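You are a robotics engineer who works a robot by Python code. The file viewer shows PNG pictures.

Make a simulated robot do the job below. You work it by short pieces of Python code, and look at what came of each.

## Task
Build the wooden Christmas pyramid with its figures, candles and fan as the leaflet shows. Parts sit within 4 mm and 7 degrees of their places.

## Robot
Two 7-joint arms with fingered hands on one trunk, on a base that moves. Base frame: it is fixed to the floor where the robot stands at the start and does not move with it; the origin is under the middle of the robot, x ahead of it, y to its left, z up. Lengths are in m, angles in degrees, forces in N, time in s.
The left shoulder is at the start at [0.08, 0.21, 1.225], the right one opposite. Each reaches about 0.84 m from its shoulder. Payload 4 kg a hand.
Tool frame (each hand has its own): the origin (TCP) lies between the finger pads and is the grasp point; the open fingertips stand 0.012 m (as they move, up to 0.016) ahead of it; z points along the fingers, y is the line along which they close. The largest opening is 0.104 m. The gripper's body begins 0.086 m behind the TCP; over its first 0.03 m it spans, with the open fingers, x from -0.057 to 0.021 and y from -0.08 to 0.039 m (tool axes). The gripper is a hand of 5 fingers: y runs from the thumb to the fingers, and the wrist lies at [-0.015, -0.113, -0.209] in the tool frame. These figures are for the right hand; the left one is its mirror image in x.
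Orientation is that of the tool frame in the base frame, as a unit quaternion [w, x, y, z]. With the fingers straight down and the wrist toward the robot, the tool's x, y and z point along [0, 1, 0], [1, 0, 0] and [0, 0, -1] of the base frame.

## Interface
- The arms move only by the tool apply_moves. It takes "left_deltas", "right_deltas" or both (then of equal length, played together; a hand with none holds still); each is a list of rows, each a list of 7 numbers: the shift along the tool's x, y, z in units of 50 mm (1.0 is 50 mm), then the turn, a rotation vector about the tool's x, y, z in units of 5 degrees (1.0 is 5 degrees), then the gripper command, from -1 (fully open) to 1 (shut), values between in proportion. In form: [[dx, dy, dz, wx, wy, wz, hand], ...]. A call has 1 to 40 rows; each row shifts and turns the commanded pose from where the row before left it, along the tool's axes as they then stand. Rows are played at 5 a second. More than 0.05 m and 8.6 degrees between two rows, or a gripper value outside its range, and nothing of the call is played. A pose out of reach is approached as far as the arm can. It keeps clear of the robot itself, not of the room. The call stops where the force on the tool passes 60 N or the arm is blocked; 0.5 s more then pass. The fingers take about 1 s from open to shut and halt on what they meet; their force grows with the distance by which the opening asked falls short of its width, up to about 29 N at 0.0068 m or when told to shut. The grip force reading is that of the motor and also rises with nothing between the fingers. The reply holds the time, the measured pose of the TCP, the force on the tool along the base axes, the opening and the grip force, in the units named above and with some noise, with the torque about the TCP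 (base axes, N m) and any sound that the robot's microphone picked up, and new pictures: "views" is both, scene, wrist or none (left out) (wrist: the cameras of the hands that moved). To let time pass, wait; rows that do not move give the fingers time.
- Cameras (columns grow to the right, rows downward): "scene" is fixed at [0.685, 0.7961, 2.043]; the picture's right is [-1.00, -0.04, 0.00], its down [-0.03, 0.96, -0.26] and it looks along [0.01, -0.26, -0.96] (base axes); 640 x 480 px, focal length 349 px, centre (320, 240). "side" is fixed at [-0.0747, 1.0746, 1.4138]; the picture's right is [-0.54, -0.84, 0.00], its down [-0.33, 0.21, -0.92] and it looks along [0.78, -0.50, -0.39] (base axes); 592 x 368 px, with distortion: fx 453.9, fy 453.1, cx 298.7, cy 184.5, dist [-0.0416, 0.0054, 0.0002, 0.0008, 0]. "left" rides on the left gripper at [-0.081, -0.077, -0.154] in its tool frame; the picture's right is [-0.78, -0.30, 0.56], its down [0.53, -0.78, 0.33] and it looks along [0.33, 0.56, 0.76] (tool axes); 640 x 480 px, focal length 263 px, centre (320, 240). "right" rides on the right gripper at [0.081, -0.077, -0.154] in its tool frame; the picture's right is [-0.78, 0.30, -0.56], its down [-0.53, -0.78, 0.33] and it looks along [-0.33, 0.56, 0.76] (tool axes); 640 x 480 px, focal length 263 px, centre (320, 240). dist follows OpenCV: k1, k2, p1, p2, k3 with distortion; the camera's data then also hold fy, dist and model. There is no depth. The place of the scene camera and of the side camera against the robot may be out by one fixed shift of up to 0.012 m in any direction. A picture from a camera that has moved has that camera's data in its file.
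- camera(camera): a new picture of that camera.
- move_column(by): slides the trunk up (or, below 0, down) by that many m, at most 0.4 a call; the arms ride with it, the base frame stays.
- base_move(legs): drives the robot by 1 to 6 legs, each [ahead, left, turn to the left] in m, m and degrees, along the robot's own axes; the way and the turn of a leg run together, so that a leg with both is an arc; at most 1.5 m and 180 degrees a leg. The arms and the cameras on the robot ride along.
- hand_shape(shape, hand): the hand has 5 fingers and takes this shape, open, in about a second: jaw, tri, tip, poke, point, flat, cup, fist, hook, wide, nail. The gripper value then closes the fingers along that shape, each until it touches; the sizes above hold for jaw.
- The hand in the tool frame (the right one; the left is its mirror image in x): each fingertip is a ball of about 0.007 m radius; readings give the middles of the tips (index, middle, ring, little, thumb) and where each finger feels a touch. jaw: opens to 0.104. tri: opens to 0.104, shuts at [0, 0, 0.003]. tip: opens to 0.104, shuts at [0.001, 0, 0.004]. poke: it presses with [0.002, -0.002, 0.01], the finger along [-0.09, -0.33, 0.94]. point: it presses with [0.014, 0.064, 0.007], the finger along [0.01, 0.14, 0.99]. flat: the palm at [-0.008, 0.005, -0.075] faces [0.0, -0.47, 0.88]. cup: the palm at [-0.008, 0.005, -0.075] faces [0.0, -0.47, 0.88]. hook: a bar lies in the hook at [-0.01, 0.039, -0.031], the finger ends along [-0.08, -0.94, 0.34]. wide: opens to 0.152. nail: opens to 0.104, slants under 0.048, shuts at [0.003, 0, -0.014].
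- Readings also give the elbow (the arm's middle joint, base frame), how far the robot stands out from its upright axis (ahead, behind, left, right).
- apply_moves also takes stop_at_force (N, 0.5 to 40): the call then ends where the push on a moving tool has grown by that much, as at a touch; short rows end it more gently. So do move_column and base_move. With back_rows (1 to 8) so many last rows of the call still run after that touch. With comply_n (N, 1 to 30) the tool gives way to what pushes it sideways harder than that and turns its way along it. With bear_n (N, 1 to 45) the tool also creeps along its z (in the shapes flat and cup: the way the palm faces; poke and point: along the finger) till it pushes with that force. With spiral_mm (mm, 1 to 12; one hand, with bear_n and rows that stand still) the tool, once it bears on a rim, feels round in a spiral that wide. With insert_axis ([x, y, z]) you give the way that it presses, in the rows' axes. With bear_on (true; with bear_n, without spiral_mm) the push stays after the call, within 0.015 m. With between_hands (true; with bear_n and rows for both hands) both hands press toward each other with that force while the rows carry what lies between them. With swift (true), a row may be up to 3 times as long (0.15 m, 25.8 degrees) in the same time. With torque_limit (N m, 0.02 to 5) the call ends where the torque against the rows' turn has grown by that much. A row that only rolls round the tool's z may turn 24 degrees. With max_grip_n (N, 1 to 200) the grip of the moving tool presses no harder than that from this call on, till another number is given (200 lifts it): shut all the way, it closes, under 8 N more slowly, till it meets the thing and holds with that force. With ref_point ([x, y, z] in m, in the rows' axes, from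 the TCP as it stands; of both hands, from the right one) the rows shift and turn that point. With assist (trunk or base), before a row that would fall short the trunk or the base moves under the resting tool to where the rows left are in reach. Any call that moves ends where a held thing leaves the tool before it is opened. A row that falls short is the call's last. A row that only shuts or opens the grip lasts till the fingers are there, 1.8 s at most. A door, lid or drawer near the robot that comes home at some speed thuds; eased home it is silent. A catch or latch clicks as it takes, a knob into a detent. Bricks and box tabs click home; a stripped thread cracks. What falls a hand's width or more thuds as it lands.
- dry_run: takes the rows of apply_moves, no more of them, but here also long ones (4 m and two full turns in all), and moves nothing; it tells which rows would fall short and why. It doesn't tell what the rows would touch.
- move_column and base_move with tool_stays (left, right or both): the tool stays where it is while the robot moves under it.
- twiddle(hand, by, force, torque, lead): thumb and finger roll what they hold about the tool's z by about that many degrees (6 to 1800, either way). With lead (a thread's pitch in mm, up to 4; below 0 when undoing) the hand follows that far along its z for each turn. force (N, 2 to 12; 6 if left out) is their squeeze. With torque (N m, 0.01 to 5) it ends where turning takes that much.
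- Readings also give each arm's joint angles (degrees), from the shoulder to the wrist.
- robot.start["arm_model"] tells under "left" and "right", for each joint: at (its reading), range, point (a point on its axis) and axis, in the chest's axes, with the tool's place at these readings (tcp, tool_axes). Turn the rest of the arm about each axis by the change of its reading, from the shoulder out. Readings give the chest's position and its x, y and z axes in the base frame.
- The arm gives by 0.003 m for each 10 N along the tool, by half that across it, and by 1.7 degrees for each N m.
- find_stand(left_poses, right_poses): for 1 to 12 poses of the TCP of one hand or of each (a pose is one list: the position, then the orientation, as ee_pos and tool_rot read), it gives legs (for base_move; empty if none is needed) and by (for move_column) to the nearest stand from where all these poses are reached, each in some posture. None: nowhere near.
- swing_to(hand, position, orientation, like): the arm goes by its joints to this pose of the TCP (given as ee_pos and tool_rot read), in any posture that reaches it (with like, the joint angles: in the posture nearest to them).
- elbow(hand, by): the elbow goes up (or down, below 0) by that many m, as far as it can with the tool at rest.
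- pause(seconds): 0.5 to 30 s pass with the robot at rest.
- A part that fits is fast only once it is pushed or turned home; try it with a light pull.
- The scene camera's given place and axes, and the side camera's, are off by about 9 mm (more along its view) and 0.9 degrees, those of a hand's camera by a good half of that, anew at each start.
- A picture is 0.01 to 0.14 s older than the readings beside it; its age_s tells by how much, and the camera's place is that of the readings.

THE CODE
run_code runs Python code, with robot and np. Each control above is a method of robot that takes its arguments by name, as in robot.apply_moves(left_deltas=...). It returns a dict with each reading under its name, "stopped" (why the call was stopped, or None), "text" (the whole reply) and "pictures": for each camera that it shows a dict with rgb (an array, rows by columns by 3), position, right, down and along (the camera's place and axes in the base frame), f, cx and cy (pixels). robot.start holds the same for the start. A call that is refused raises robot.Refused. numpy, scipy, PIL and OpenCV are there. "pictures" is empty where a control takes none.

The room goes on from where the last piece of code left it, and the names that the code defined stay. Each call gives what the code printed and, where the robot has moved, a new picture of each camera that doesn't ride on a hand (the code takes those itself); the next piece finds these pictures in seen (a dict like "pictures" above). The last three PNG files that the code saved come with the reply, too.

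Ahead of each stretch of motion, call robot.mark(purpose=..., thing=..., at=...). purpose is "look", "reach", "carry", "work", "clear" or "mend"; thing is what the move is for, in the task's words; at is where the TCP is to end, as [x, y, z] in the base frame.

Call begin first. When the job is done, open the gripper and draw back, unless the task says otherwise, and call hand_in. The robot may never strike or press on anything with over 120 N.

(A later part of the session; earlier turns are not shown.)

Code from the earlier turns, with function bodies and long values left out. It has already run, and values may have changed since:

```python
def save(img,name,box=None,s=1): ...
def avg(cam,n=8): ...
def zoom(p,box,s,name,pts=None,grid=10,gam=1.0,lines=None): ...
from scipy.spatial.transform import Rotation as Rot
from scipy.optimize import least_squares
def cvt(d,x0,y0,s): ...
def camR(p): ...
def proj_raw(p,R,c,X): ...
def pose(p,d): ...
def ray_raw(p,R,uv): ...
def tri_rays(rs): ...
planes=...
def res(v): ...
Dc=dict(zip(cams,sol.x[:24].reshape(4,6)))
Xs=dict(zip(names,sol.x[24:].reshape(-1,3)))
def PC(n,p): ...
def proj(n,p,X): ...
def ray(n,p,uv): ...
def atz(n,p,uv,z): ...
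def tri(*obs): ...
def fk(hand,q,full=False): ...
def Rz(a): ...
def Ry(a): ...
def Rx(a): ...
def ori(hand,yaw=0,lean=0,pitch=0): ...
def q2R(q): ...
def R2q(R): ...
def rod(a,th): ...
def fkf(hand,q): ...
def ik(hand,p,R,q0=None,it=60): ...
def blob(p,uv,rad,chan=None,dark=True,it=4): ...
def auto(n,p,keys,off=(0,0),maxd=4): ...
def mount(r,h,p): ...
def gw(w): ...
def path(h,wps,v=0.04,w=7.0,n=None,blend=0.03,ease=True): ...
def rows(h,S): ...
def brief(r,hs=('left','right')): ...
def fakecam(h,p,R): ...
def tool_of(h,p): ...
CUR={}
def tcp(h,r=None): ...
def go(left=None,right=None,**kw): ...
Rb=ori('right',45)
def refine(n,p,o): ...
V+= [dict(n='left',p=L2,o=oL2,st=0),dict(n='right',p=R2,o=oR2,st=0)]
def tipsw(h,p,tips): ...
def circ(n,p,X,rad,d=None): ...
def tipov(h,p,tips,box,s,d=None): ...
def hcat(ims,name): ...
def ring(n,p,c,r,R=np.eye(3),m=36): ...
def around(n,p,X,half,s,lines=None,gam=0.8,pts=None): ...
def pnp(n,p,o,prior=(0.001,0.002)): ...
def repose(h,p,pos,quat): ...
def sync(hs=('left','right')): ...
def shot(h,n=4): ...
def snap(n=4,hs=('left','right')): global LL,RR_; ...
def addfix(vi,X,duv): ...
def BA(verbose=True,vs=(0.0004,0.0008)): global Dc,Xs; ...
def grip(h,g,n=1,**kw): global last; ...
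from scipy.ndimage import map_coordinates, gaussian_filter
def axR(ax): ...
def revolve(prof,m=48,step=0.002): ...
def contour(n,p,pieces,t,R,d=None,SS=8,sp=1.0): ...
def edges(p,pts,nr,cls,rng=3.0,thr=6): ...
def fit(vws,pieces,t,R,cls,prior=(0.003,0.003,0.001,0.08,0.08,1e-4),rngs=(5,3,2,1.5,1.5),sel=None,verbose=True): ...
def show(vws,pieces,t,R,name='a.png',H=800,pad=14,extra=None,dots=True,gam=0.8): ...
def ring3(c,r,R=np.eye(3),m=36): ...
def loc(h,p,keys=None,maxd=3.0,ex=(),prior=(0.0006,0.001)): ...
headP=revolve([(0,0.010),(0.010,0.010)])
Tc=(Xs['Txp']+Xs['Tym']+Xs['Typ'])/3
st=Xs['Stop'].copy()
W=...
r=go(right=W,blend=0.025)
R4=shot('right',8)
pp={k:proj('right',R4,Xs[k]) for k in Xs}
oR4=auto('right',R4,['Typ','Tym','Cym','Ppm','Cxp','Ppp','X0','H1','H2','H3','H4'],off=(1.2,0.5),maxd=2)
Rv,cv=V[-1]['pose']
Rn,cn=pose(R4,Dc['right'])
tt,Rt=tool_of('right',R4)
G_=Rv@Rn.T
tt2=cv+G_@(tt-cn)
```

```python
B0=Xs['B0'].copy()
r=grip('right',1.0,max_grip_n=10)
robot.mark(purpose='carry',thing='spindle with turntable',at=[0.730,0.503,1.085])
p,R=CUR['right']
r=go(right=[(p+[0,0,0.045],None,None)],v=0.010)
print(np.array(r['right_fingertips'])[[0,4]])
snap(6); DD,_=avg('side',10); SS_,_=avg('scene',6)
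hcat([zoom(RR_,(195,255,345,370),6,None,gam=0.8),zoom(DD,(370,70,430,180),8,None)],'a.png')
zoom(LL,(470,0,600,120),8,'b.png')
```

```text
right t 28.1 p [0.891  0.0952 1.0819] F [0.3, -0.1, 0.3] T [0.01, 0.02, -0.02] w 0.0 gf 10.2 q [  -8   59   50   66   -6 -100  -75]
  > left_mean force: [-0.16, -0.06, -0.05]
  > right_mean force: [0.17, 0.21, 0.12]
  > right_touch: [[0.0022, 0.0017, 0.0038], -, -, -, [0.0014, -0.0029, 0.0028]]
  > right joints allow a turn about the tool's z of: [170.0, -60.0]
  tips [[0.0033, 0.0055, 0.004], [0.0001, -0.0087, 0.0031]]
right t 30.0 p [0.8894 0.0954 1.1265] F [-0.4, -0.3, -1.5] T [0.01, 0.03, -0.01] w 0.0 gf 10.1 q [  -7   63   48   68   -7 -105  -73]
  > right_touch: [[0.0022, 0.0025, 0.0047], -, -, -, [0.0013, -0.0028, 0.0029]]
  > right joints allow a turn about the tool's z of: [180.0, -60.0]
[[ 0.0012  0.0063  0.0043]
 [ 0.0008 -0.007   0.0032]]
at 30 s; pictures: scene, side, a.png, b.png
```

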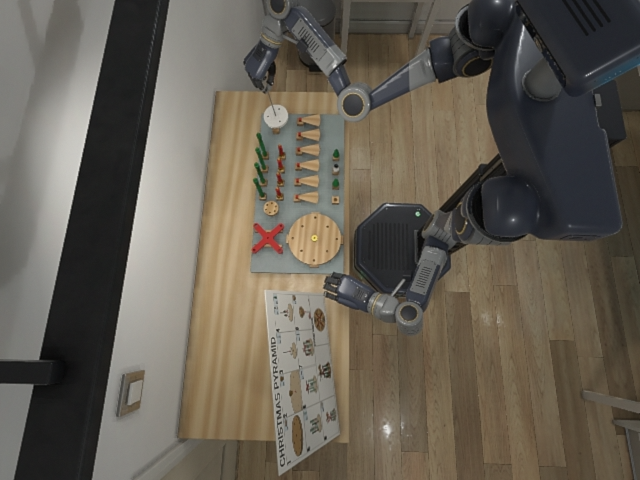

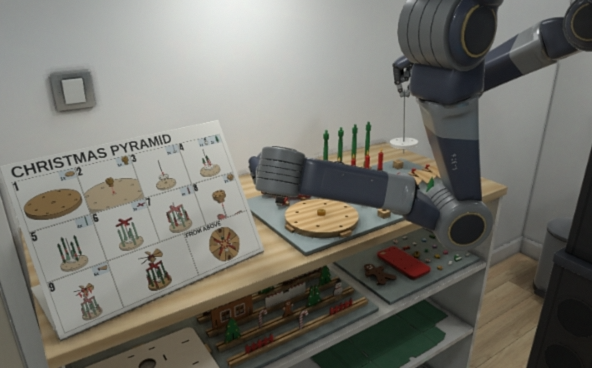

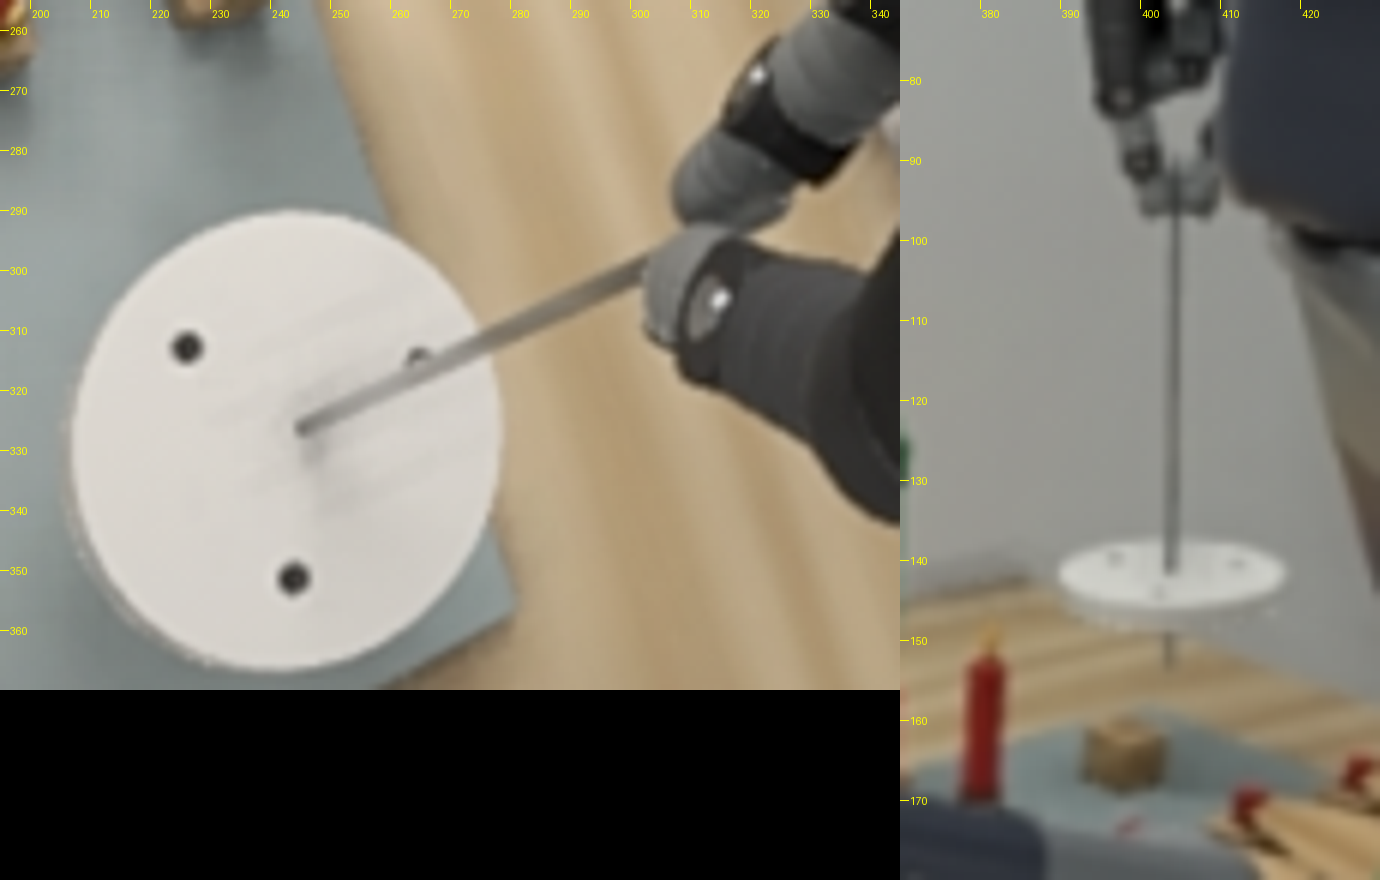

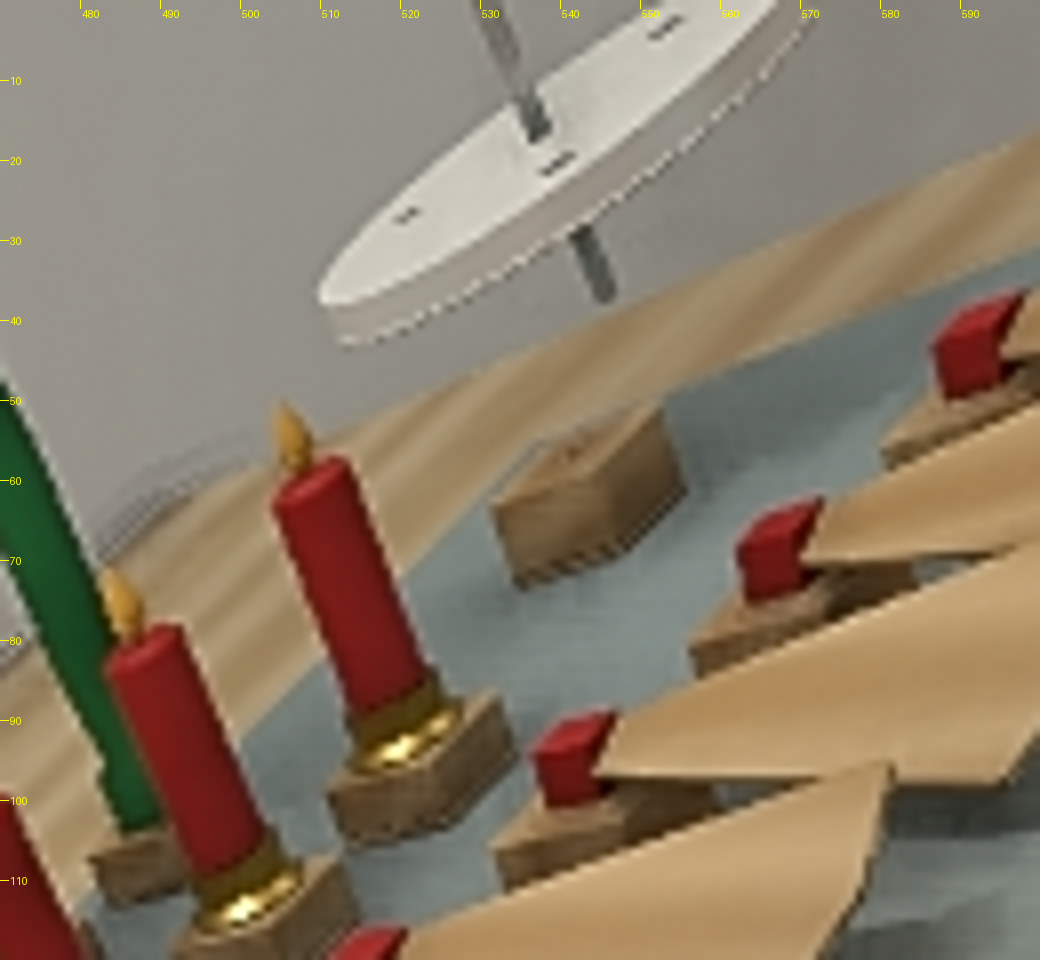

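```python
def rayd(n,p,uv,d=None):
    R,c=pose(p,Dc[n] if d is None else Dc[n]+d); return c,ray_raw(p,R,uv)
dL=loc('left',LL,ex=['B0']); dR=loc('right',RR_,keys=['Cym','Ppm','Cxp','Ppp','X0','H1','H2','H3'])
c1=tri_rays([rayd('right',RR_,(245.3,326.1),dR),rayd('left',LL,(537.3,17.2),dL),rayd('side',DD,(403.7,141.5))])
print('disc centre',c1)
for nm,a,b_ in (('Typ',(226.2,312.9),(539.4,20.4)),('Tym',(243.9,351.4),(552.9,3.4)),('Txp',(264.7,315.2),(520.7,26.8))):
    print(nm,tri_rays([rayd('right',RR_,a,dR),rayd('left',LL,b_,dL)])-c1)
p,R=CUR['right']; gp=p+R@np.array([0.0017,-0.0003,0.0038]); ax=(gp-c1); print('len',np.linalg.norm(ax)); ax/=np.linalg.norm(ax); print('tilt',np.degrees(ax[:2]),'in tool',np.degrees(R.T@ax)[:2])
for Lb in (0.034,0.036,0.038,0.040):
    X=c1-ax*Lb; print(Lb,proj_raw(LL,*pose(LL,Dc['left']+dL),X),proj('side',DD,X))
```

```text
left loc ['Cym', 'Cyp', 'Cxp', 'Cxm', 'Ppm', 'Pmm', 'Ppp', 'Pmp'] rms 0.15 tcp shift mm [-0.64  0.15  0.38] rot [ 0.01  0.   -0.03]
right loc ['Cym', 'Ppm', 'Cxp', 'Ppp', 'X0', 'H1', 'H2', 'H3'] rms 0.11 tcp shift mm [0.09 0.35 0.49] rot [-0.   -0.   -0.04]
disc centre [0.8821 0.0879 0.9789]
Typ [-0.0163  0.0213 -0.0003]
Tym [-0.0102 -0.0249  0.0021]
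Txp [ 0.0267  0.0034 -0.0009]
len 0.14414942900107963
tilt [2.3447 3.3831] in tool [1.053  3.9185]
0.034 [545.301   34.9357] [403.5561 151.9677]
0.036 [545.7313  35.9595] [403.5468 152.5785]
0.038 [546.1602  36.9803] [403.5374 153.1887]
0.04 [546.5879  37.998 ] [403.5281 153.7982]
at 30 s; pictures: none, as the robot has not moved
```

```python
def frame(ax,yaw):
    ax=np.array(ax,float)/np.linalg.norm(ax); x=np.array([np.cos(np.radians(yaw)),np.sin(np.radians(yaw)),0]); x-=ax*(x@ax); x/=np.linalg.norm(x); return np.c_[x,np.cross(ax,x),ax]
def toolfor(h,tp,Rp,tgt,Rt):
    p,R=CUR[h]; G_=Rt@Rp.T; return np.array(tgt)+G_@(p-tp),G_@R
vw=[('left',LL,dL)]
tb,_=fit(vw,headP,B0,np.eye(3),'gold',prior=(0.002,0.002,0.0002,0.001,0.001,1e-4))
print(atz('left',LL,blob(LL,proj('left',LL,B0+[0,0,0.01]),3.5,chan=0),0.9175))
Rs=frame(ax,7.5); tip=c1-ax*0.040
pT,RT=toolfor('right',tip,Rs,[B0[0],B0[1],0.9175+0.008],frame([0,0,1],0.9)); print(pT)
W=[([0.79,0.13,1.135],None,None),([0.755,0.25,1.135],RT,None),([pT[0],pT[1]-0.02,1.13],None,None),(pT,RT,None)]
go(right=W,dry=True,v=0.03)
r=go(right=W,v=0.03)
snap(6); DD,_=avg('side',10)
save(LL['rgb'],'a.png',(300,20,620,320),4); zoom(RR_,(150,200,350,400),6,'b.png',gam=0.8)
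```

```text
fit t [0.731  0.5033 0.9075] tilt(deg x,y) [0. 0.] yaw -0.00 sd [0.3  0.22 0.2 ] [0.06 0.06 0.01] n [53] bias [-0.08]
[0.7303 0.5035 0.9175]
[0.7315 0.5016 1.1134]
18 rows; every row is in reach
right fingertips at the last pose, as now bent (base frame): [[0.735, 0.508, 1.109], [0.733, 0.491, 1.171], [0.74, 0.477, 1.178], [0.747, 0.466, 1.183], [0.725, 0.499, 1.109]]
right t 34.0 p [0.7316 0.5028 1.1128] F [0.5, 0.2, -1.3] T [-0.01, 0.02, 0.0] w 0.0013 gf 9.9 q [-86  60  69  92 -36 -76 -33]
  > right_touch: [[0.003, 0.0023, 0.0043], -, -, -, [0.0018, -0.002, 0.0032]]
  > right joints allow a turn about the tool's z of: [140.0, -150.0]
at 34 s; pictures: scene, side, a.png, b.png
```

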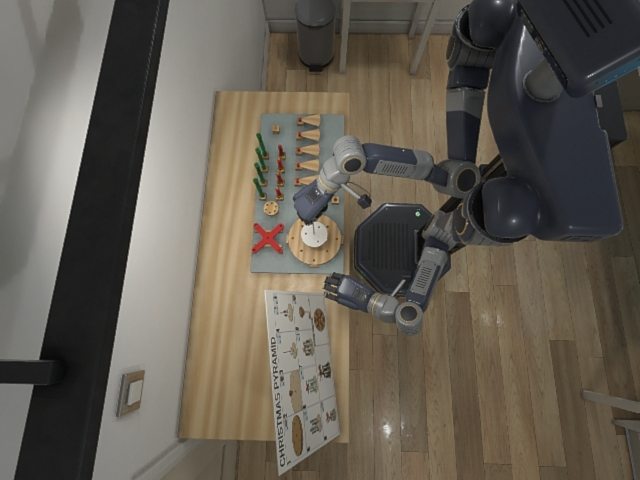

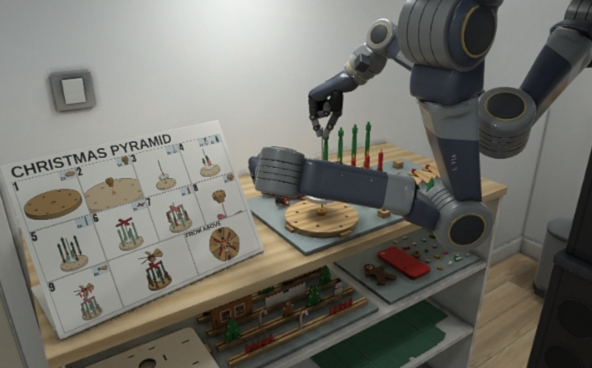

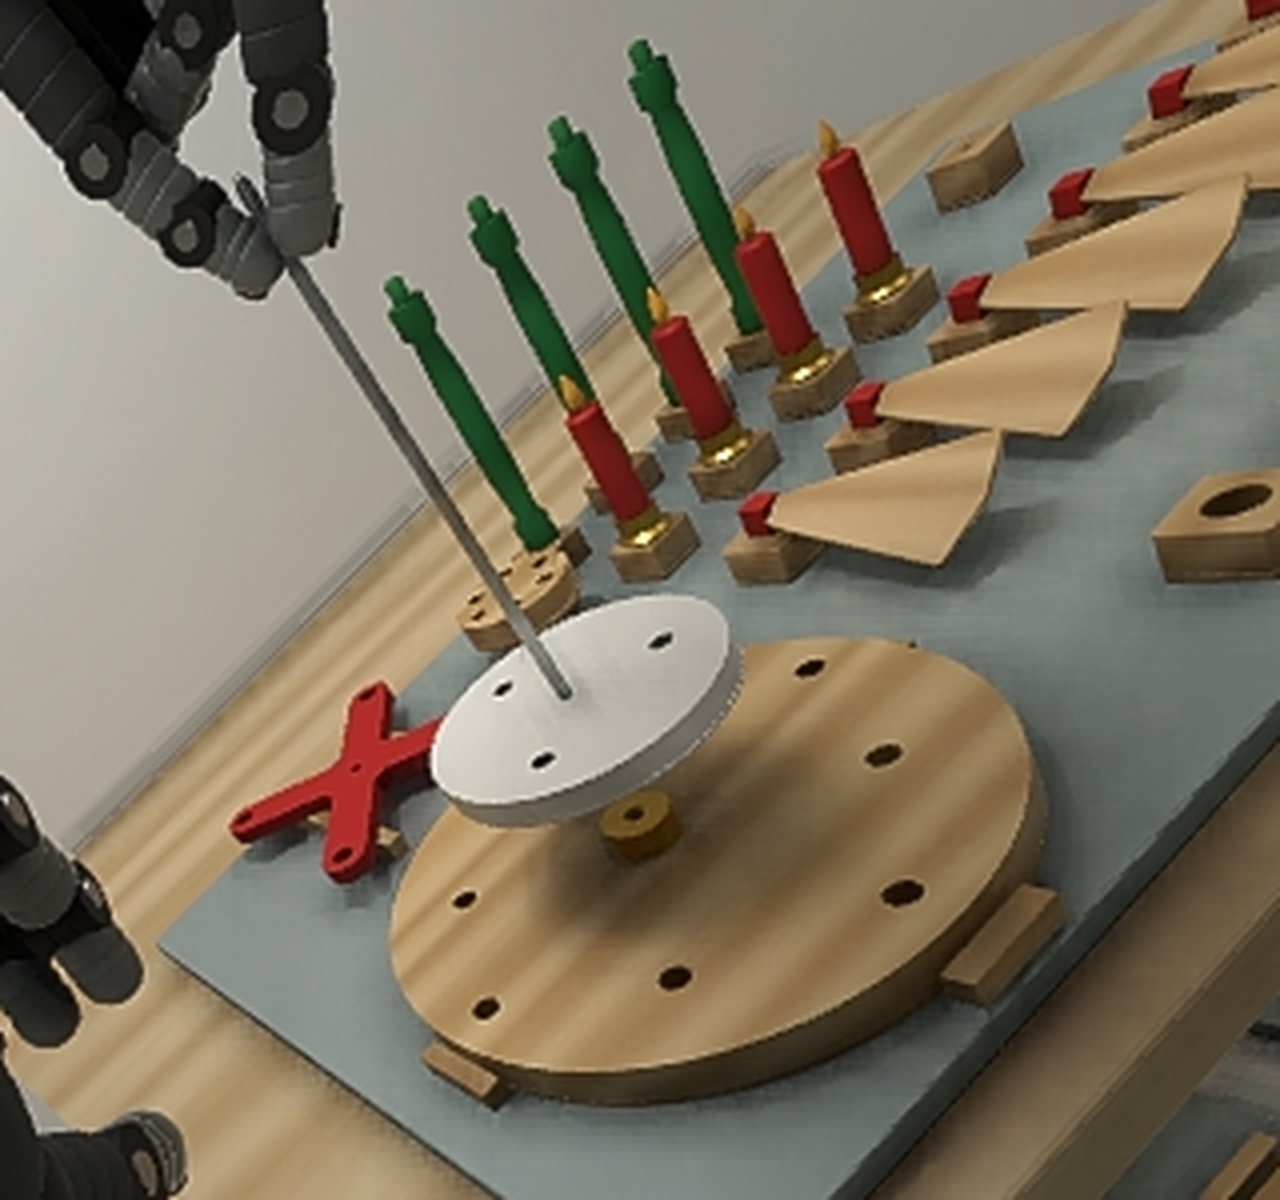

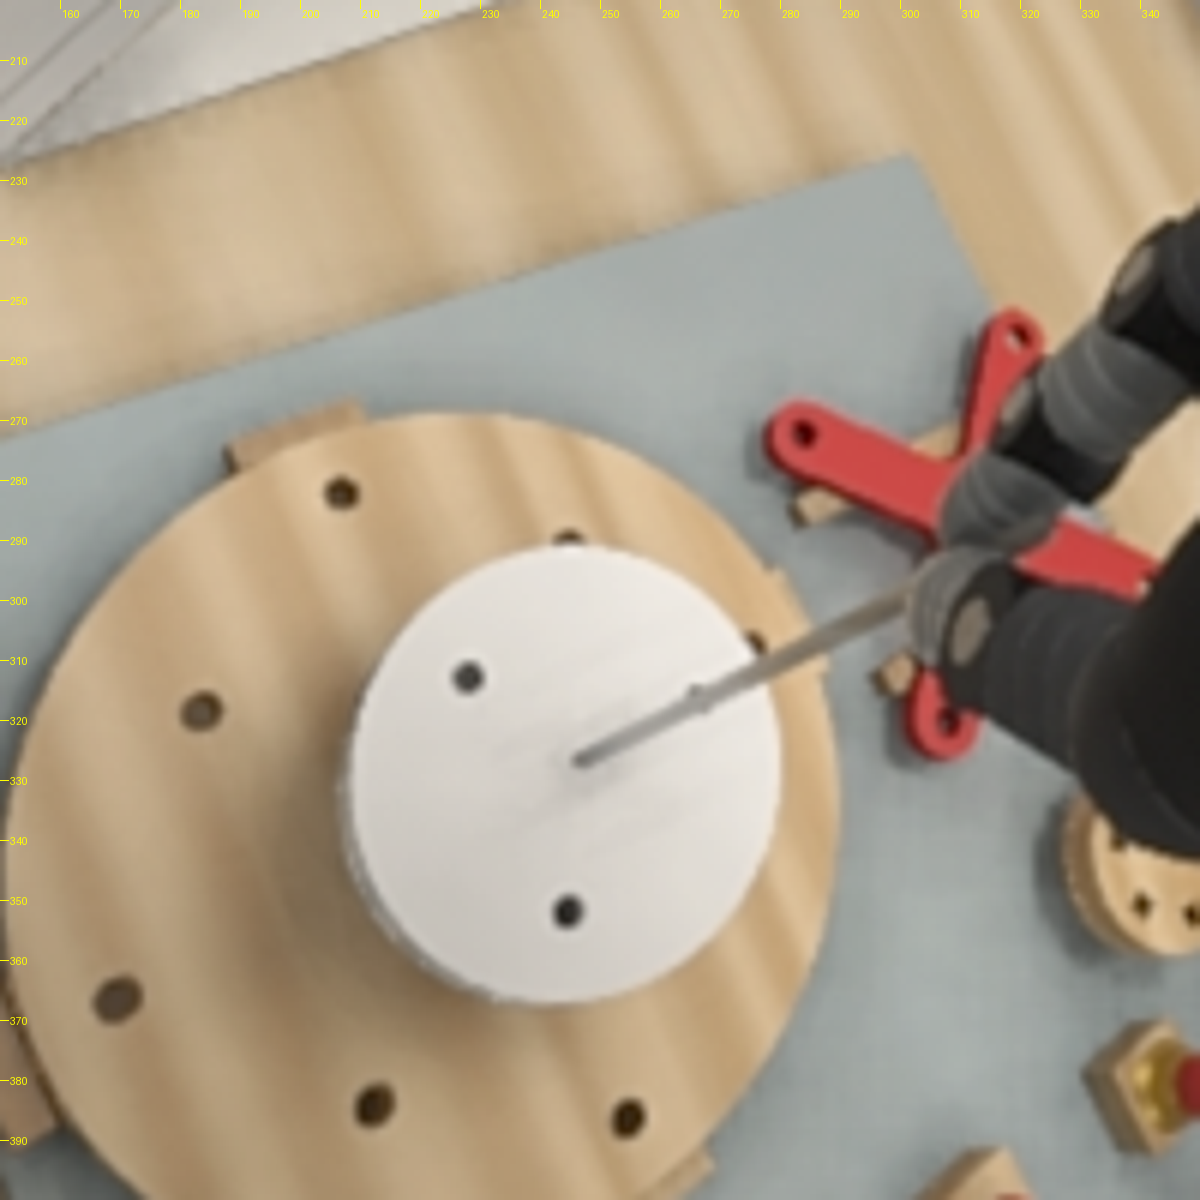

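```python
TH=np.array([[0.027*np.cos(a),0.027*np.sin(a),0.040] for a in np.radians([0,120,240])])
def rodpts(n,p,d,t,R,zs,w=4.5):
    ps=pose(p,Dc[n] if d is None else Dc[n]+d); img=p['rgb'].astype(float); out=[]
    for z in zs:
        a=proj_raw(p,*ps,t+R@[0,0,z]); b_=proj_raw(p,*ps,t+R@[0,0,z+0.002]); tg=(b_-a)/np.linalg.norm(b_-a); nr=np.array([-tg[1],tg[0]])
        c=a.copy()
        for it in range(3):
            s=np.arange(-w,w+.01,0.25); XY=c+nr*s[:,None]
            C_=np.mean([np.stack([map_coordinates(img[...,k],[XY[:,1]+j*tg[1]-0.5,XY[:,0]+j*tg[0]-0.5],order=1) for k in range(3)],-1) for j in (-1.5,-0.5,0.5,1.5)],0)
            l,r_=C_[:3].mean(0),C_[-3:].mean(0); bg=l+(r_-l)*((s+w)/(2*w))[:,None]; df=np.linalg.norm(C_-bg,axis=1); pk=df.max()
            ww=np.clip((df-0.3*pk)/(0.3*pk+1e-9),0,1); c=c+nr*(ww*s).sum()/(ww.sum()+1e-9)
        if pk>20 and np.linalg.norm(l-r_)<0.45*pk and np.linalg.norm(c-a)<w: out.append((z,c,nr))
    return out
def fitsp(vws,t,R,zs=np.arange(0.05,0.18,0.008),holes={'left':[0,1,2],'right':[1,2]},extra=None):
    for it in range(2):
        D=[]
        for n,p,d in vws:
            ps=pose(p,Dc[n] if d is None else Dc[n]+d); hs=[]
            for i in holes.get(n,[]):
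                uv=proj_raw(p,*ps,t+R@TH[i]); b_=blob(p,uv,4.2)
                if b_ is not None: hs.append((TH[i],np.array(b_)))
            D.append((p,ps,hs,rodpts(n,p,d,t,R,zs)))
        def P_(x): return t+x[:3],Rot.from_rotvec(x[3:]).as_matrix()@R
        def f(x):
            t2,R2=P_(x); out=[]
            for p,ps,hs,rp in D:
                for X,uv in hs: out+=list((proj_raw(p,*ps,t2+R2@X)-uv)/0.15)
                for z,c,nr in rp: out.append((proj_raw(p,*ps,t2+R2@[0,0,z])-c)@nr/0.35)
            return np.r_[out,x[:3]/0.005,x[3:]/0.1]
        s=least_squares(f,np.zeros(6),x_scale=0.001,loss='soft_l1'); t,R=P_(s.x)
    sd=np.sqrt(np.diag(np.linalg.inv(s.jac.T@s.jac)))
    print('spindle tip',t,'top',t+R@[0,0,0.2],'tilt',np.degrees(R[:2,2]).round(2),'yaw %.1f'%np.degrees(np.arctan2(R[1,0],R[0,0])),'sd',(sd[:3]*1000).round(2),'n',[(len(d[2]),len(d[3])) for d in D],'res',np.abs(s.fun).max().round(1),np.sqrt((s.fun**2).mean()).round(2))
    return t,R
dL=loc('left',LL,keys=['Cym','Cyp','Cxm','Pmm','Ppp','Pmp','X0']); dR=loc('right',RR_,keys=['Cym','Cyp','Cxm','Pmm','Pmp'])
vw=[('left',LL,dL),('right',RR_,dR)]
ts,Rs=fitsp(vw,np.array([B0[0]+0.001,B0[1],0.9255]),frame([0,0,1],0.9))
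tb,_=fit(vw[:1],headP,B0,np.eye(3),'gold',prior=(0.002,0.002,0.0002,0.001,0.001,1e-4))
hb=blob(LL,proj_raw(LL,*pose(LL,Dc['left']+dL),B0+[0,0,0.01]),3.5,chan=0); c,v=rayd('left',LL,hb,dL); print('hole',c+v*(0.9175-c[2])/v[2])
spP=revolve([(0,0.0015),(0.032,0.0015),(0.032,0.042),(0.040,0.042),(0.040,0.0015),(0.2,0.0015)],step=0.01)
show(vw,spP,ts,Rs,dots=False,extra=[ring3(B0+[0,0,0.01],0.002),ring3(ts,0.0015)],H=1100)
```

```text
left loc ['Cym', 'Cyp', 'Cxm', 'Pmm', 'Ppp', 'Pmp', 'X0'] rms 0.11 tcp shift mm [-1.09 -0.71  1.92] rot [ 0.   -0.01 -0.04]
right loc ['Cym', 'Cyp', 'Cxm', 'Pmm', 'Pmp'] rms 0.13 tcp shift mm [0.73 0.17 0.22] rot [ 0.03 -0.02 -0.06]
spindle tip [0.7319 0.501  0.9235] top [0.7319 0.5042 1.1235] tilt [-0.01  0.93] yaw -0.8 sd [0.23 0.16 0.18] n [(3, 16), (2, 15)] res 7.1 1.16
fit t [0.731  0.5035 0.9075] tilt(deg x,y) [-0.  0.] yaw 0.00 sd [0.34 0.3  0.2 ] [0.06 0.06 0.01] n [44] bias [0.1]
hole [0.731  0.5036 0.9175]
at 34 s; pictures: a.png
```

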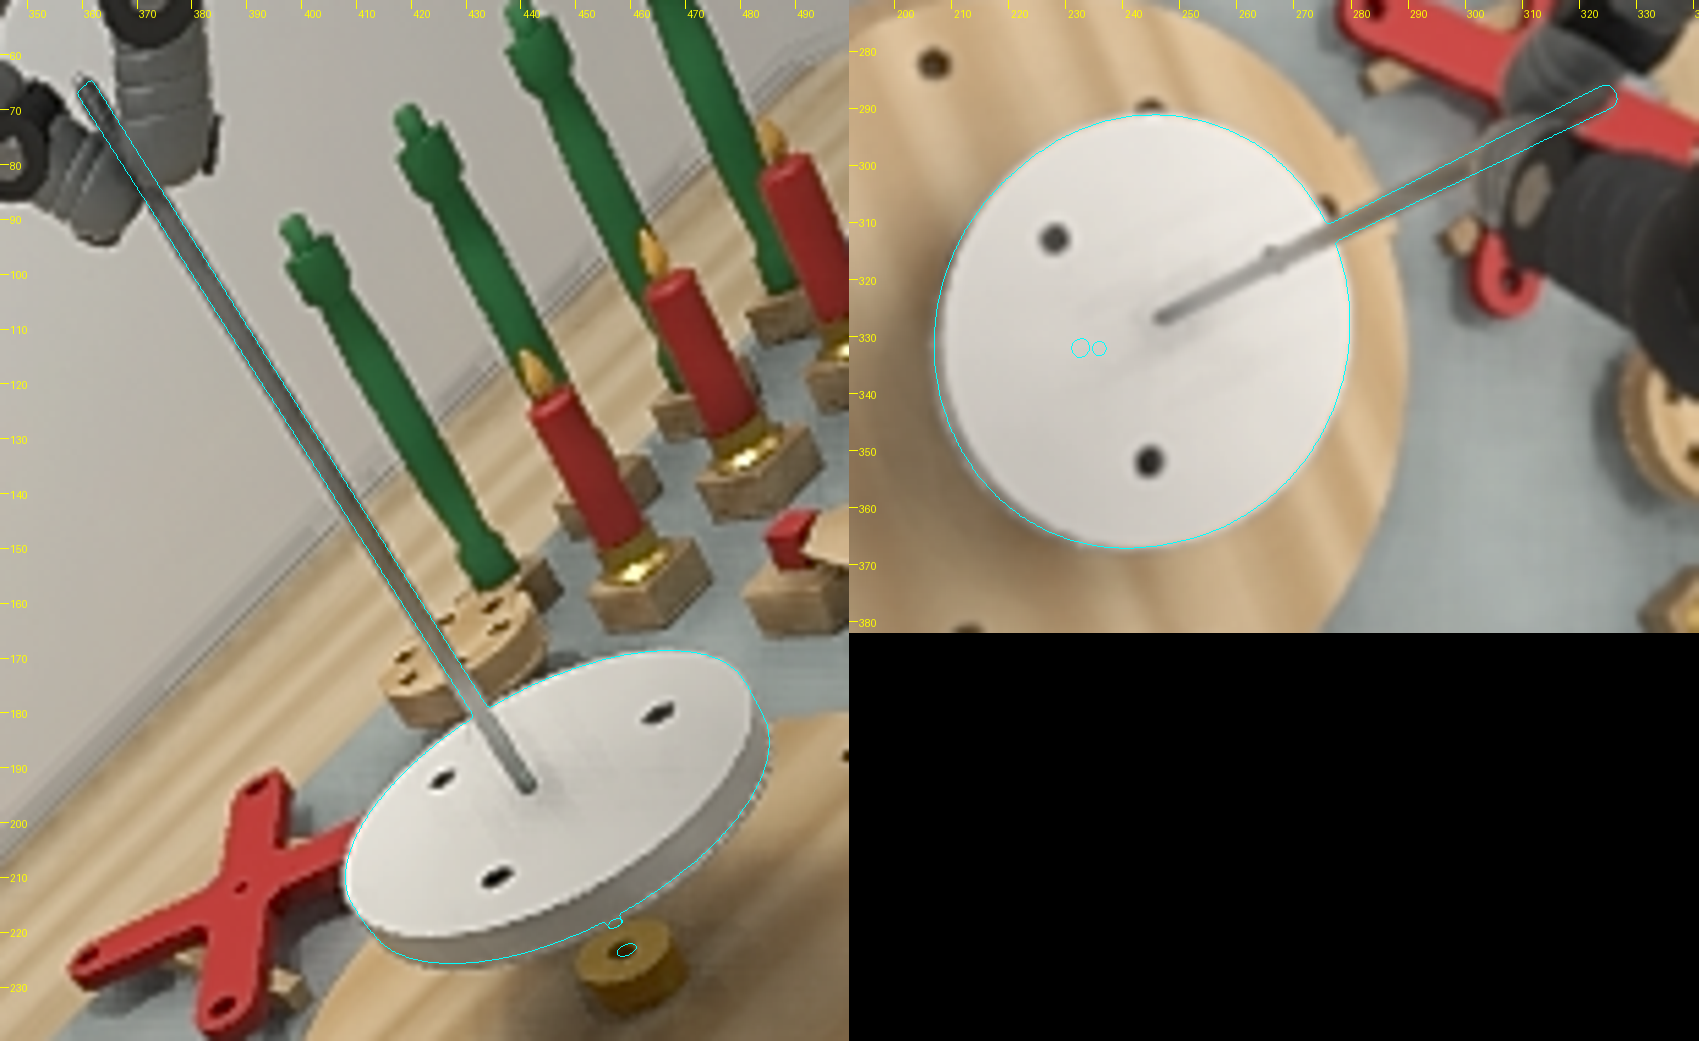

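```python
PR=(0.0013,0.0007)
dL=loc('left',LL,keys=['Cym','Cyp','Cxm','Pmm','Ppp','Pmp','X0','H1','H2','H3','H0','H5'],prior=PR); dR=loc('right',RR_,keys=['Cym','Cyp','Cxm','Pmm','Pmp'],prior=PR)
vw=[('left',LL,dL),('right',RR_,dR)]
ts,Rs=fitsp(vw,ts,Rs)
tb,_=fit(vw[:1],headP,B0,np.eye(3),'gold',prior=(0.002,0.002,0.0002,0.001,0.001,1e-4))
BH=np.array([tb[0],tb[1],0.9175])
pT,RT=toolfor('right',ts,Rs,BH+[0,0,0.002],frame([0,0,1],0.9)); print(pT-CUR['right'][0])
r=go(right=[(pT,RT,None)],v=0.003,hold=1)
snap(6)
KL=['Cym','Cyp','Cxm','Pmm','Ppp','Pmp','X0','H1','H2','H3','H0','H5']
dL=loc('left',LL,keys=KL,prior=PR); dR=loc('right',RR_,keys=['Cym','Cyp','Cxm','Pmm','Pmp'],prior=PR)
vw=[('left',LL,dL),('right',RR_,dR)]
ts,Rs=fitsp(vw,BH+[0,0,0.002],frame([0,0,1],0.9)); print('err',(ts-BH)*1000)
zoom(LL,(430,200,490,245),16,'a.png',gam=0.7)
```

```text
left loc ['Cym', 'Cyp', 'Cxm', 'Pmm', 'Ppp', 'Pmp', 'X0', 'H2'] rms 0.13 tcp shift mm [-1.24 -0.62  2.13] rot [ 0.   -0.01 -0.04]
right loc ['Cym', 'Cyp', 'Cxm', 'Pmm', 'Pmp'] rms 0.15 tcp shift mm [0.8  0.24 0.24] rot [ 0.01 -0.   -0.04]
spindle tip [0.7319 0.501  0.9236] top [0.7317 0.5043 1.1236] tilt [-0.07  0.95] yaw -0.8 sd [0.22 0.16 0.18] n [(3, 16), (2, 15)] res 6.7 1.11
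fit t [0.731  0.5034 0.9075] tilt(deg x,y) [-0.  0.] yaw 0.00 sd [0.34 0.29 0.2 ] [0.06 0.06 0.01] n [45] bias [0.09]
[-0.0007 -0.0007 -0.0041]
right t 34.7 p [0.7315 0.5036 1.1094] F [0.0, 0.5, -0.5] T [-0.02, -0.02, 0.0] w 0.0013 gf 10.4 q [-86  60  69  93 -34 -76 -35]
  > right_touch: [[0.0031, 0.0029, 0.0037], -, -, -, [0.002, -0.0025, 0.0026]]
  > right joints allow a turn about the tool's z of: [150.0, -150.0]
left loc ['Cym', 'Cyp', 'Cxm', 'Pmm', 'Ppp', 'Pmp', 'X0', 'H2'] rms 0.15 tcp shift mm [-1.2  -0.73  2.12] rot [ 0.   -0.01 -0.05]
right loc ['Cym', 'Cyp', 'Cxm', 'Pmm', 'Pmp'] rms 0.16 tcp shift mm [-0.1  -0.92  0.22] rot [ 0.01  0.   -0.04]
spindle tip [0.7312 0.5009 0.9206] top [0.7302 0.5042 1.1206] tilt [-0.29  0.96] yaw 0.2 sd [0.25 0.17 0.19] n [(3, 16), (2, 15)] res 2.3 0.59
err [ 0.2582 -2.5457  3.1288]
at 35 s; pictures: scene, side, a.png
```

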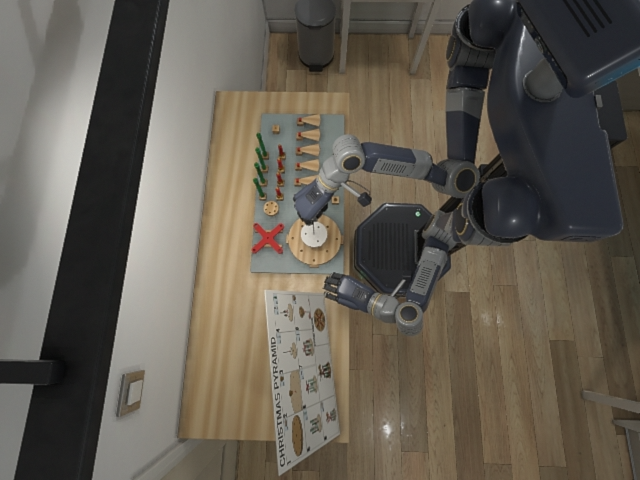

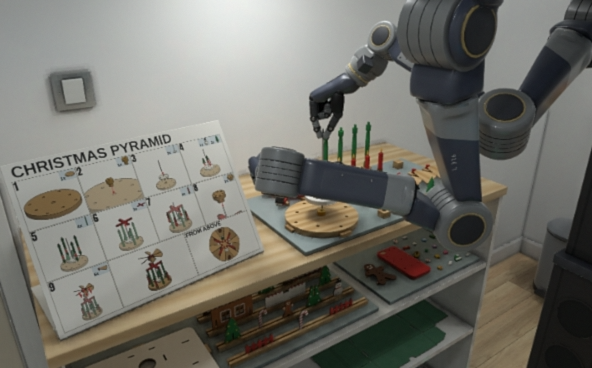

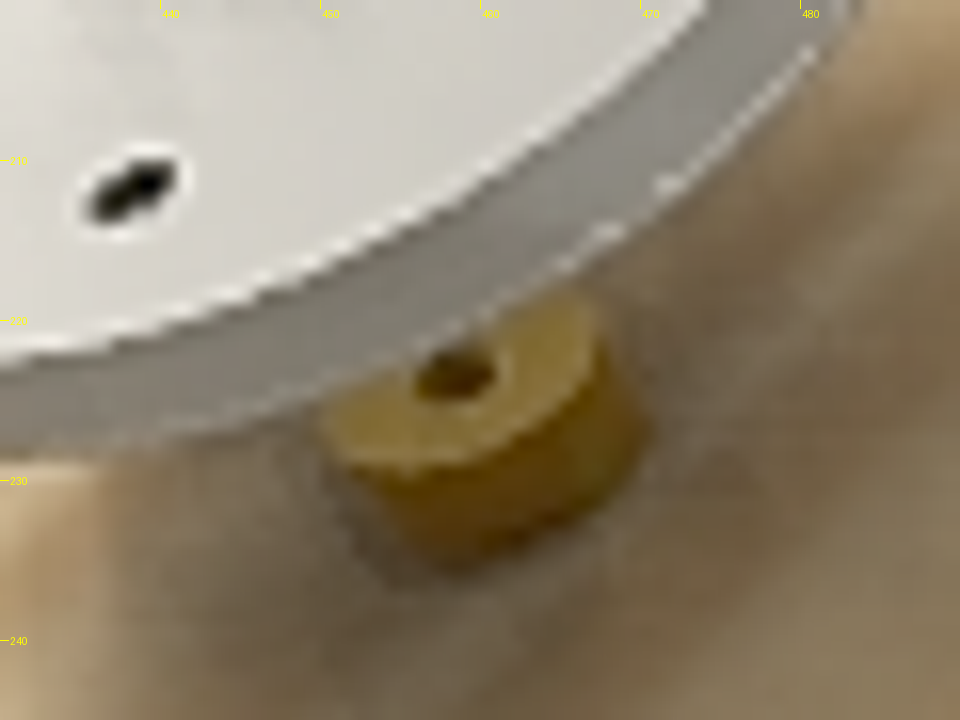

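```python
p,R=CUR['right']; print('rot err vs target',np.degrees(Rot.from_matrix(R@RT.T).as_rotvec()),'axis in tool',np.degrees(R.T@Rs[:,2])[:2])
e=BH+[0,0,0.002]-ts
r=go(right=[(p+e,None,None)],v=0.003,hold=1)
snap(6)
dL=loc('left',LL,keys=KL,prior=PR); dR=loc('right',RR_,keys=['Cym','Cyp','Cxm','Pmm','Pmp'],prior=PR)
vw=[('left',LL,dL),('right',RR_,dR)]
ts,Rs=fitsp(vw,BH+[0,0,0.002],Rs); print('err',(ts-BH)*1000)
zoom(LL,(430,200,490,245),16,'a.png',gam=0.7)
```

```text
rot err vs target [-0.0572 -0.0492 -0.3375] axis in tool [2.5817 4.5461]
right t 35.3 p [0.7299 0.506  1.1079] F [0.6, -0.7, 0.7] T [-0.01, -0.02, 0.0] w 0.0013 gf 10.0 q [-86  60  69  93 -34 -76 -34]
  > right_touch: [[0.0032, 0.0022, 0.004], -, -, -, [0.0017, -0.0015, 0.0032]]
  > right joints allow a turn about the tool's z of: [140.0, -140.0]
left loc ['Cym', 'Cyp', 'Cxm', 'Pmm', 'Ppp', 'Pmp', 'X0', 'H2'] rms 0.17 tcp shift mm [-1.06 -0.73  2.05] rot [-0.01 -0.01 -0.08]
right loc ['Cym', 'Cyp', 'Cxm', 'Pmm', 'Pmp'] rms 0.17 tcp shift mm [-0.06 -0.48  0.44] rot [ 0.01  0.   -0.05]
spindle tip [0.7275 0.5045 0.9194] top [0.7296 0.5069 1.1193] tilt [0.59 0.67] yaw 0.1 sd [0.22 0.14 0.16] n [(3, 17), (2, 15)] res 0.6 0.23
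err [-3.4564  1.1098  1.8599]
at 35 s; pictures: scene, side, a.png
```

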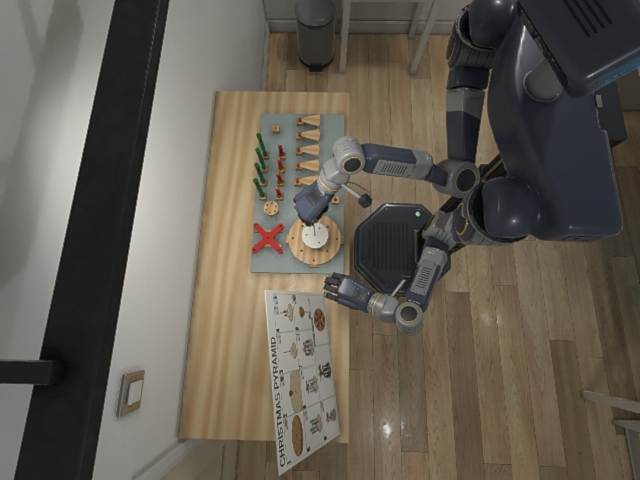

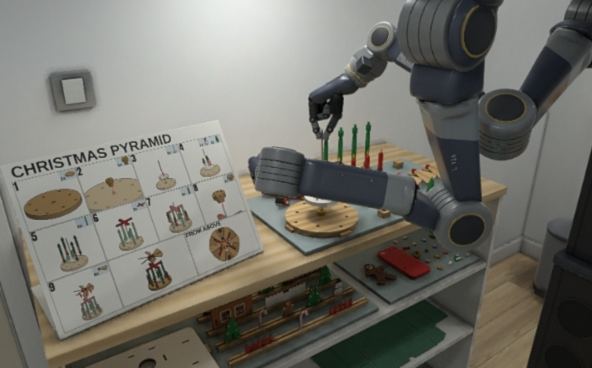

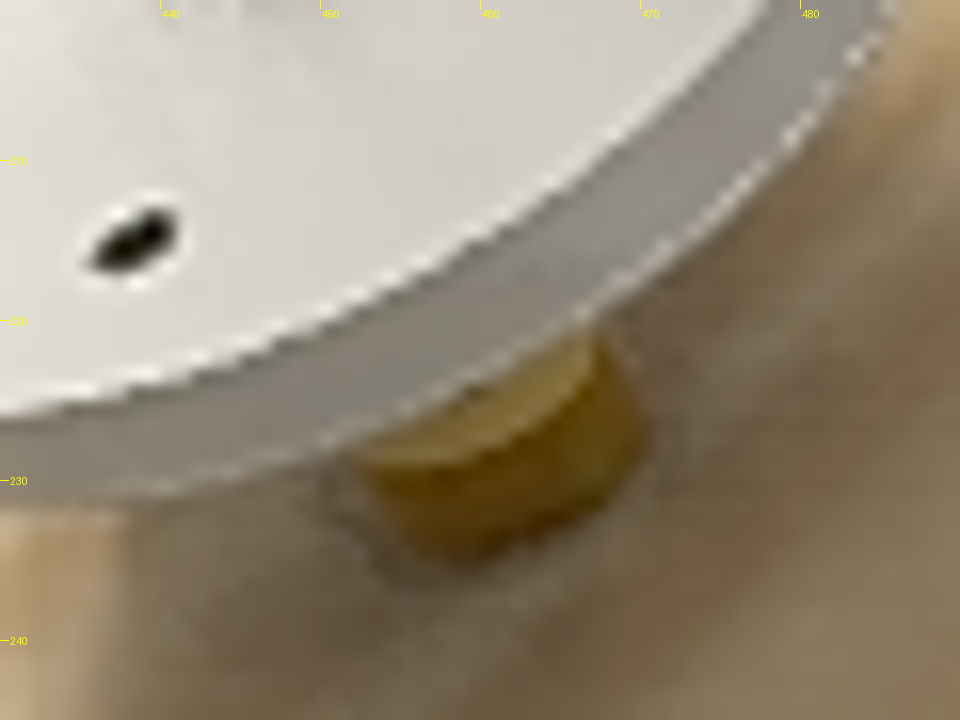

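```python
def meas_sp(n=2):
    global ts,Rs,dL,dR,vw
    snap(n)
    dL=loc('left',LL,keys=KL,prior=PR); dR=loc('right',RR_,keys=['Cym','Cyp','Cxm','Pmm','Pmp'],prior=PR)
    vw=[('left',LL,dL),('right',RR_,dR)]
    ts,Rs=fitsp(vw,ts,Rs); print('err',(ts-BH)*1000,'axis in tool',np.degrees(CUR['right'][1].T@Rs[:,2])[:2])
last=robot.pause(seconds=1.0); meas_sp()
last=robot.pause(seconds=0.5); meas_sp(); print(last['t'],last['right_ee_pos'])
```

```text
left loc ['Cym', 'Cyp', 'Cxm', 'Pmm', 'Ppp', 'Pmp', 'X0', 'H1'] rms 0.12 tcp shift mm [-1.2  -0.67  2.13] rot [ 0.   -0.   -0.03]
right loc ['Cym', 'Cyp', 'Cxm', 'Pmm', 'Pmp'] rms 0.19 tcp shift mm [ 0.01 -0.51  0.45] rot [ 0.01  0.   -0.04]
spindle tip [0.7249 0.5084 0.9191] top [0.73   0.5063 1.119 ] tilt [ 1.46 -0.58] yaw 0.3 sd [0.23 0.15 0.17] n [(3, 17), (2, 15)] res 2.8 0.56
err [-6.0429  4.9426  1.5853] axis in tool [0.2827 4.8822]
left loc ['Cym', 'Cyp', 'Cxm', 'Pmm', 'Ppp', 'Pmp', 'X0', 'H1'] rms 0.11 tcp shift mm [-1.19 -0.65  2.13] rot [-0.   -0.   -0.03]
right loc ['Cym', 'Cyp', 'Cxm', 'Pmm', 'Pmp'] rms 0.21 tcp shift mm [-0.01 -0.42  0.46] rot [ 0.01  0.   -0.03]
spindle tip [0.7237 0.5093 0.9195] top [0.7296 0.5066 1.1194] tilt [ 1.7  -0.77] yaw 0.1 sd [0.22 0.14 0.17] n [(3, 17), (2, 15)] res 3.9 0.72
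err [-7.2523  5.8456  1.9577] axis in tool [-0.0163  4.943 ]
36.8 [0.7299, 0.506, 1.1079]
at 37 s; pictures: scene, side
```

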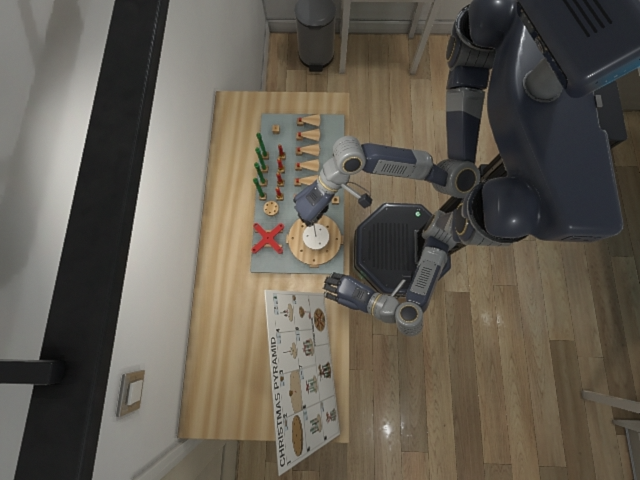

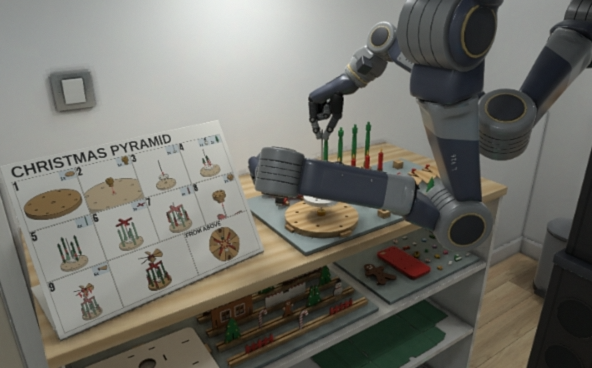

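```python
def quick():
    p=robot.camera(camera='right')['pictures']['right']; age=p['age_s']; p=repose('right',p,last['right_ee_pos'],last['right_tool_rot'])
    ps=pose(p,Dc['right']+dR); out=[]
    for i in (1,2):
        uv=proj_raw(p,*ps,ts+Rs@TH[i]); best=None
        g=p['rgb'].astype(float).mean(2); x0,y0=int(uv[0])-10,int(uv[1])-10; w=gaussian_filter(g[y0:y0+21,x0:x0+21],1.2); j=np.unravel_index(w.argmin(),w.shape)
        b_=blob(p,(x0+j[1]+0.5,y0+j[0]+0.5),4.2); c,v=rayd('right',p,b_,dR); z=(ts+Rs@TH[i])[2]; out.append(c+v*(z-c[2])/v[2]-Rs@(TH[i]-[0,0,0.04]))
    return age,(np.mean(out,0)-BH)[:2]*1000
for i in range(6):
    last=robot.pause(seconds=0.5); print(last['t'],*quick(),last['right_gripper_force'],np.array(last['right_fingertips'])[[0,4]].tolist())
```

```text
37.3 0.016 [-5.9076  5.2524] 10.0 [[0.0032, 0.0057, 0.0034], [0.0017, -0.0072, 0.0031]]
37.8 0.027 [-5.2571  4.3961] 9.8 [[0.0032, 0.0057, 0.0034], [0.0017, -0.0072, 0.0031]]
38.4 0.038 [-3.911   4.1244] 10.1 [[0.0015, 0.006, 0.0044], [0.0021, -0.0079, 0.0029]]
38.9 0.016 [-3.9021  4.2089] 9.9 [[0.0007, 0.0057, 0.0044], [0.0021, -0.0079, 0.0029]]
39.4 0.027 [-2.6035  4.6547] 9.9 [[0.0007, 0.0057, 0.0044], [0.0009, -0.008, 0.0029]]
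39.9 0.038 [-2.2194  5.0196] 9.9 [[0.0007, 0.0057, 0.0044], [0.0009, -0.008, 0.0029]]
at 40 s; pictures: scene, side
```

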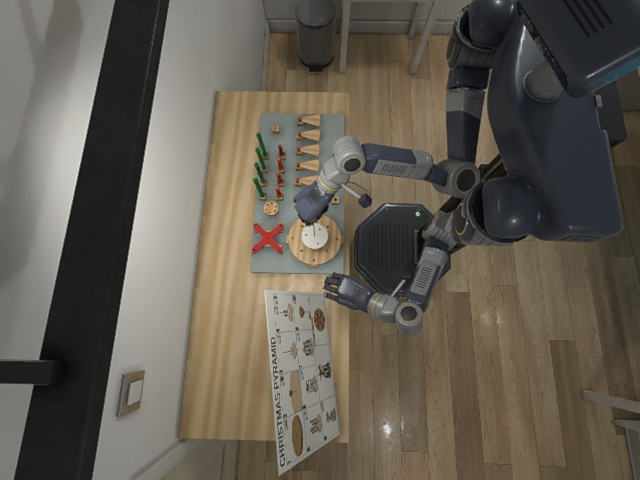

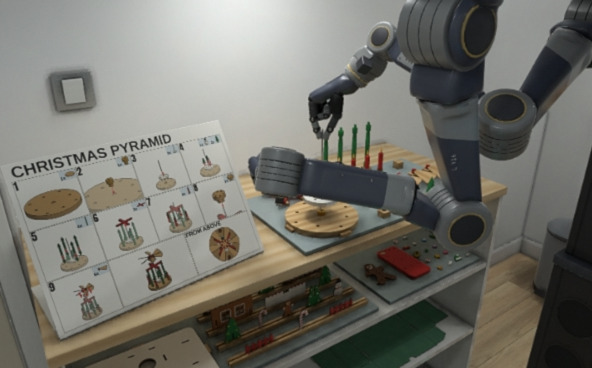

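```python
ts=ts+[0.005,-0.001,0]; Rs=frame([0.01,-0.008,1],0)
meas_sp()
e=BH+[0,0,0.0012]-ts
r=go(right=[(CUR['right'][0]+e,None,None)],v=0.01)
ts=ts+e; meas_sp()
```

```text
left loc ['Cym', 'Cyp', 'Cxm', 'Pmm', 'Ppp', 'Pmp', 'X0', 'H1'] rms 0.11 tcp shift mm [-1.19 -0.67  2.13] rot [-0.   -0.   -0.03]
right loc ['Cym', 'Cyp', 'Cxm', 'Pmm', 'Pmp'] rms 0.19 tcp shift mm [ 0.06 -0.52  0.35] rot [ 0.01  0.   -0.05]
spindle tip [0.7288 0.5077 0.9192] top [0.7296 0.5055 1.1192] tilt [ 0.24 -0.63] yaw -4.2 sd [0.24 0.15 0.18] n [(3, 16), (2, 17)] res 10.0 1.56
err [-2.153   4.315   1.6946] axis in tool [1.0374 3.9235]
right t 40.6 p [0.7322 0.5007 1.1071] F [0.0, 0.3, 0.5] T [-0.03, -0.01, 0.01] w 0.0012 gf 9.7 q [-85  59  70  93 -33 -76 -35]
  > right_touch: [[0.0013, 0.0014, 0.0024], -, -, -, [0.0011, -0.0023, 0.003]]
  > right joints allow a turn about the tool's z of: [150.0, -150.0]
left loc ['Cym', 'Cyp', 'Cxm', 'Pmm', 'Ppp', 'Pmp', 'X0', 'H2'] rms 0.16 tcp shift mm [-1.13 -0.65  2.14] rot [-0.   -0.   -0.06]
right loc ['Cym', 'Cyp', 'Cxm', 'Pmm', 'Pmp'] rms 0.17 tcp shift mm [0.42 0.29 0.45] rot [ 0.02  0.   -0.04]
spindle tip [0.7318 0.503  0.9184] top [0.7317 0.5012 1.1184] tilt [-0.03 -0.51] yaw -4.3 sd [0.24 0.15 0.18] n [(3, 17), (2, 17)] res 9.8 1.56
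err [ 0.8837 -0.4393  0.9185] axis in tool [1.3014 3.7947]
at 41 s; pictures: scene, side
```

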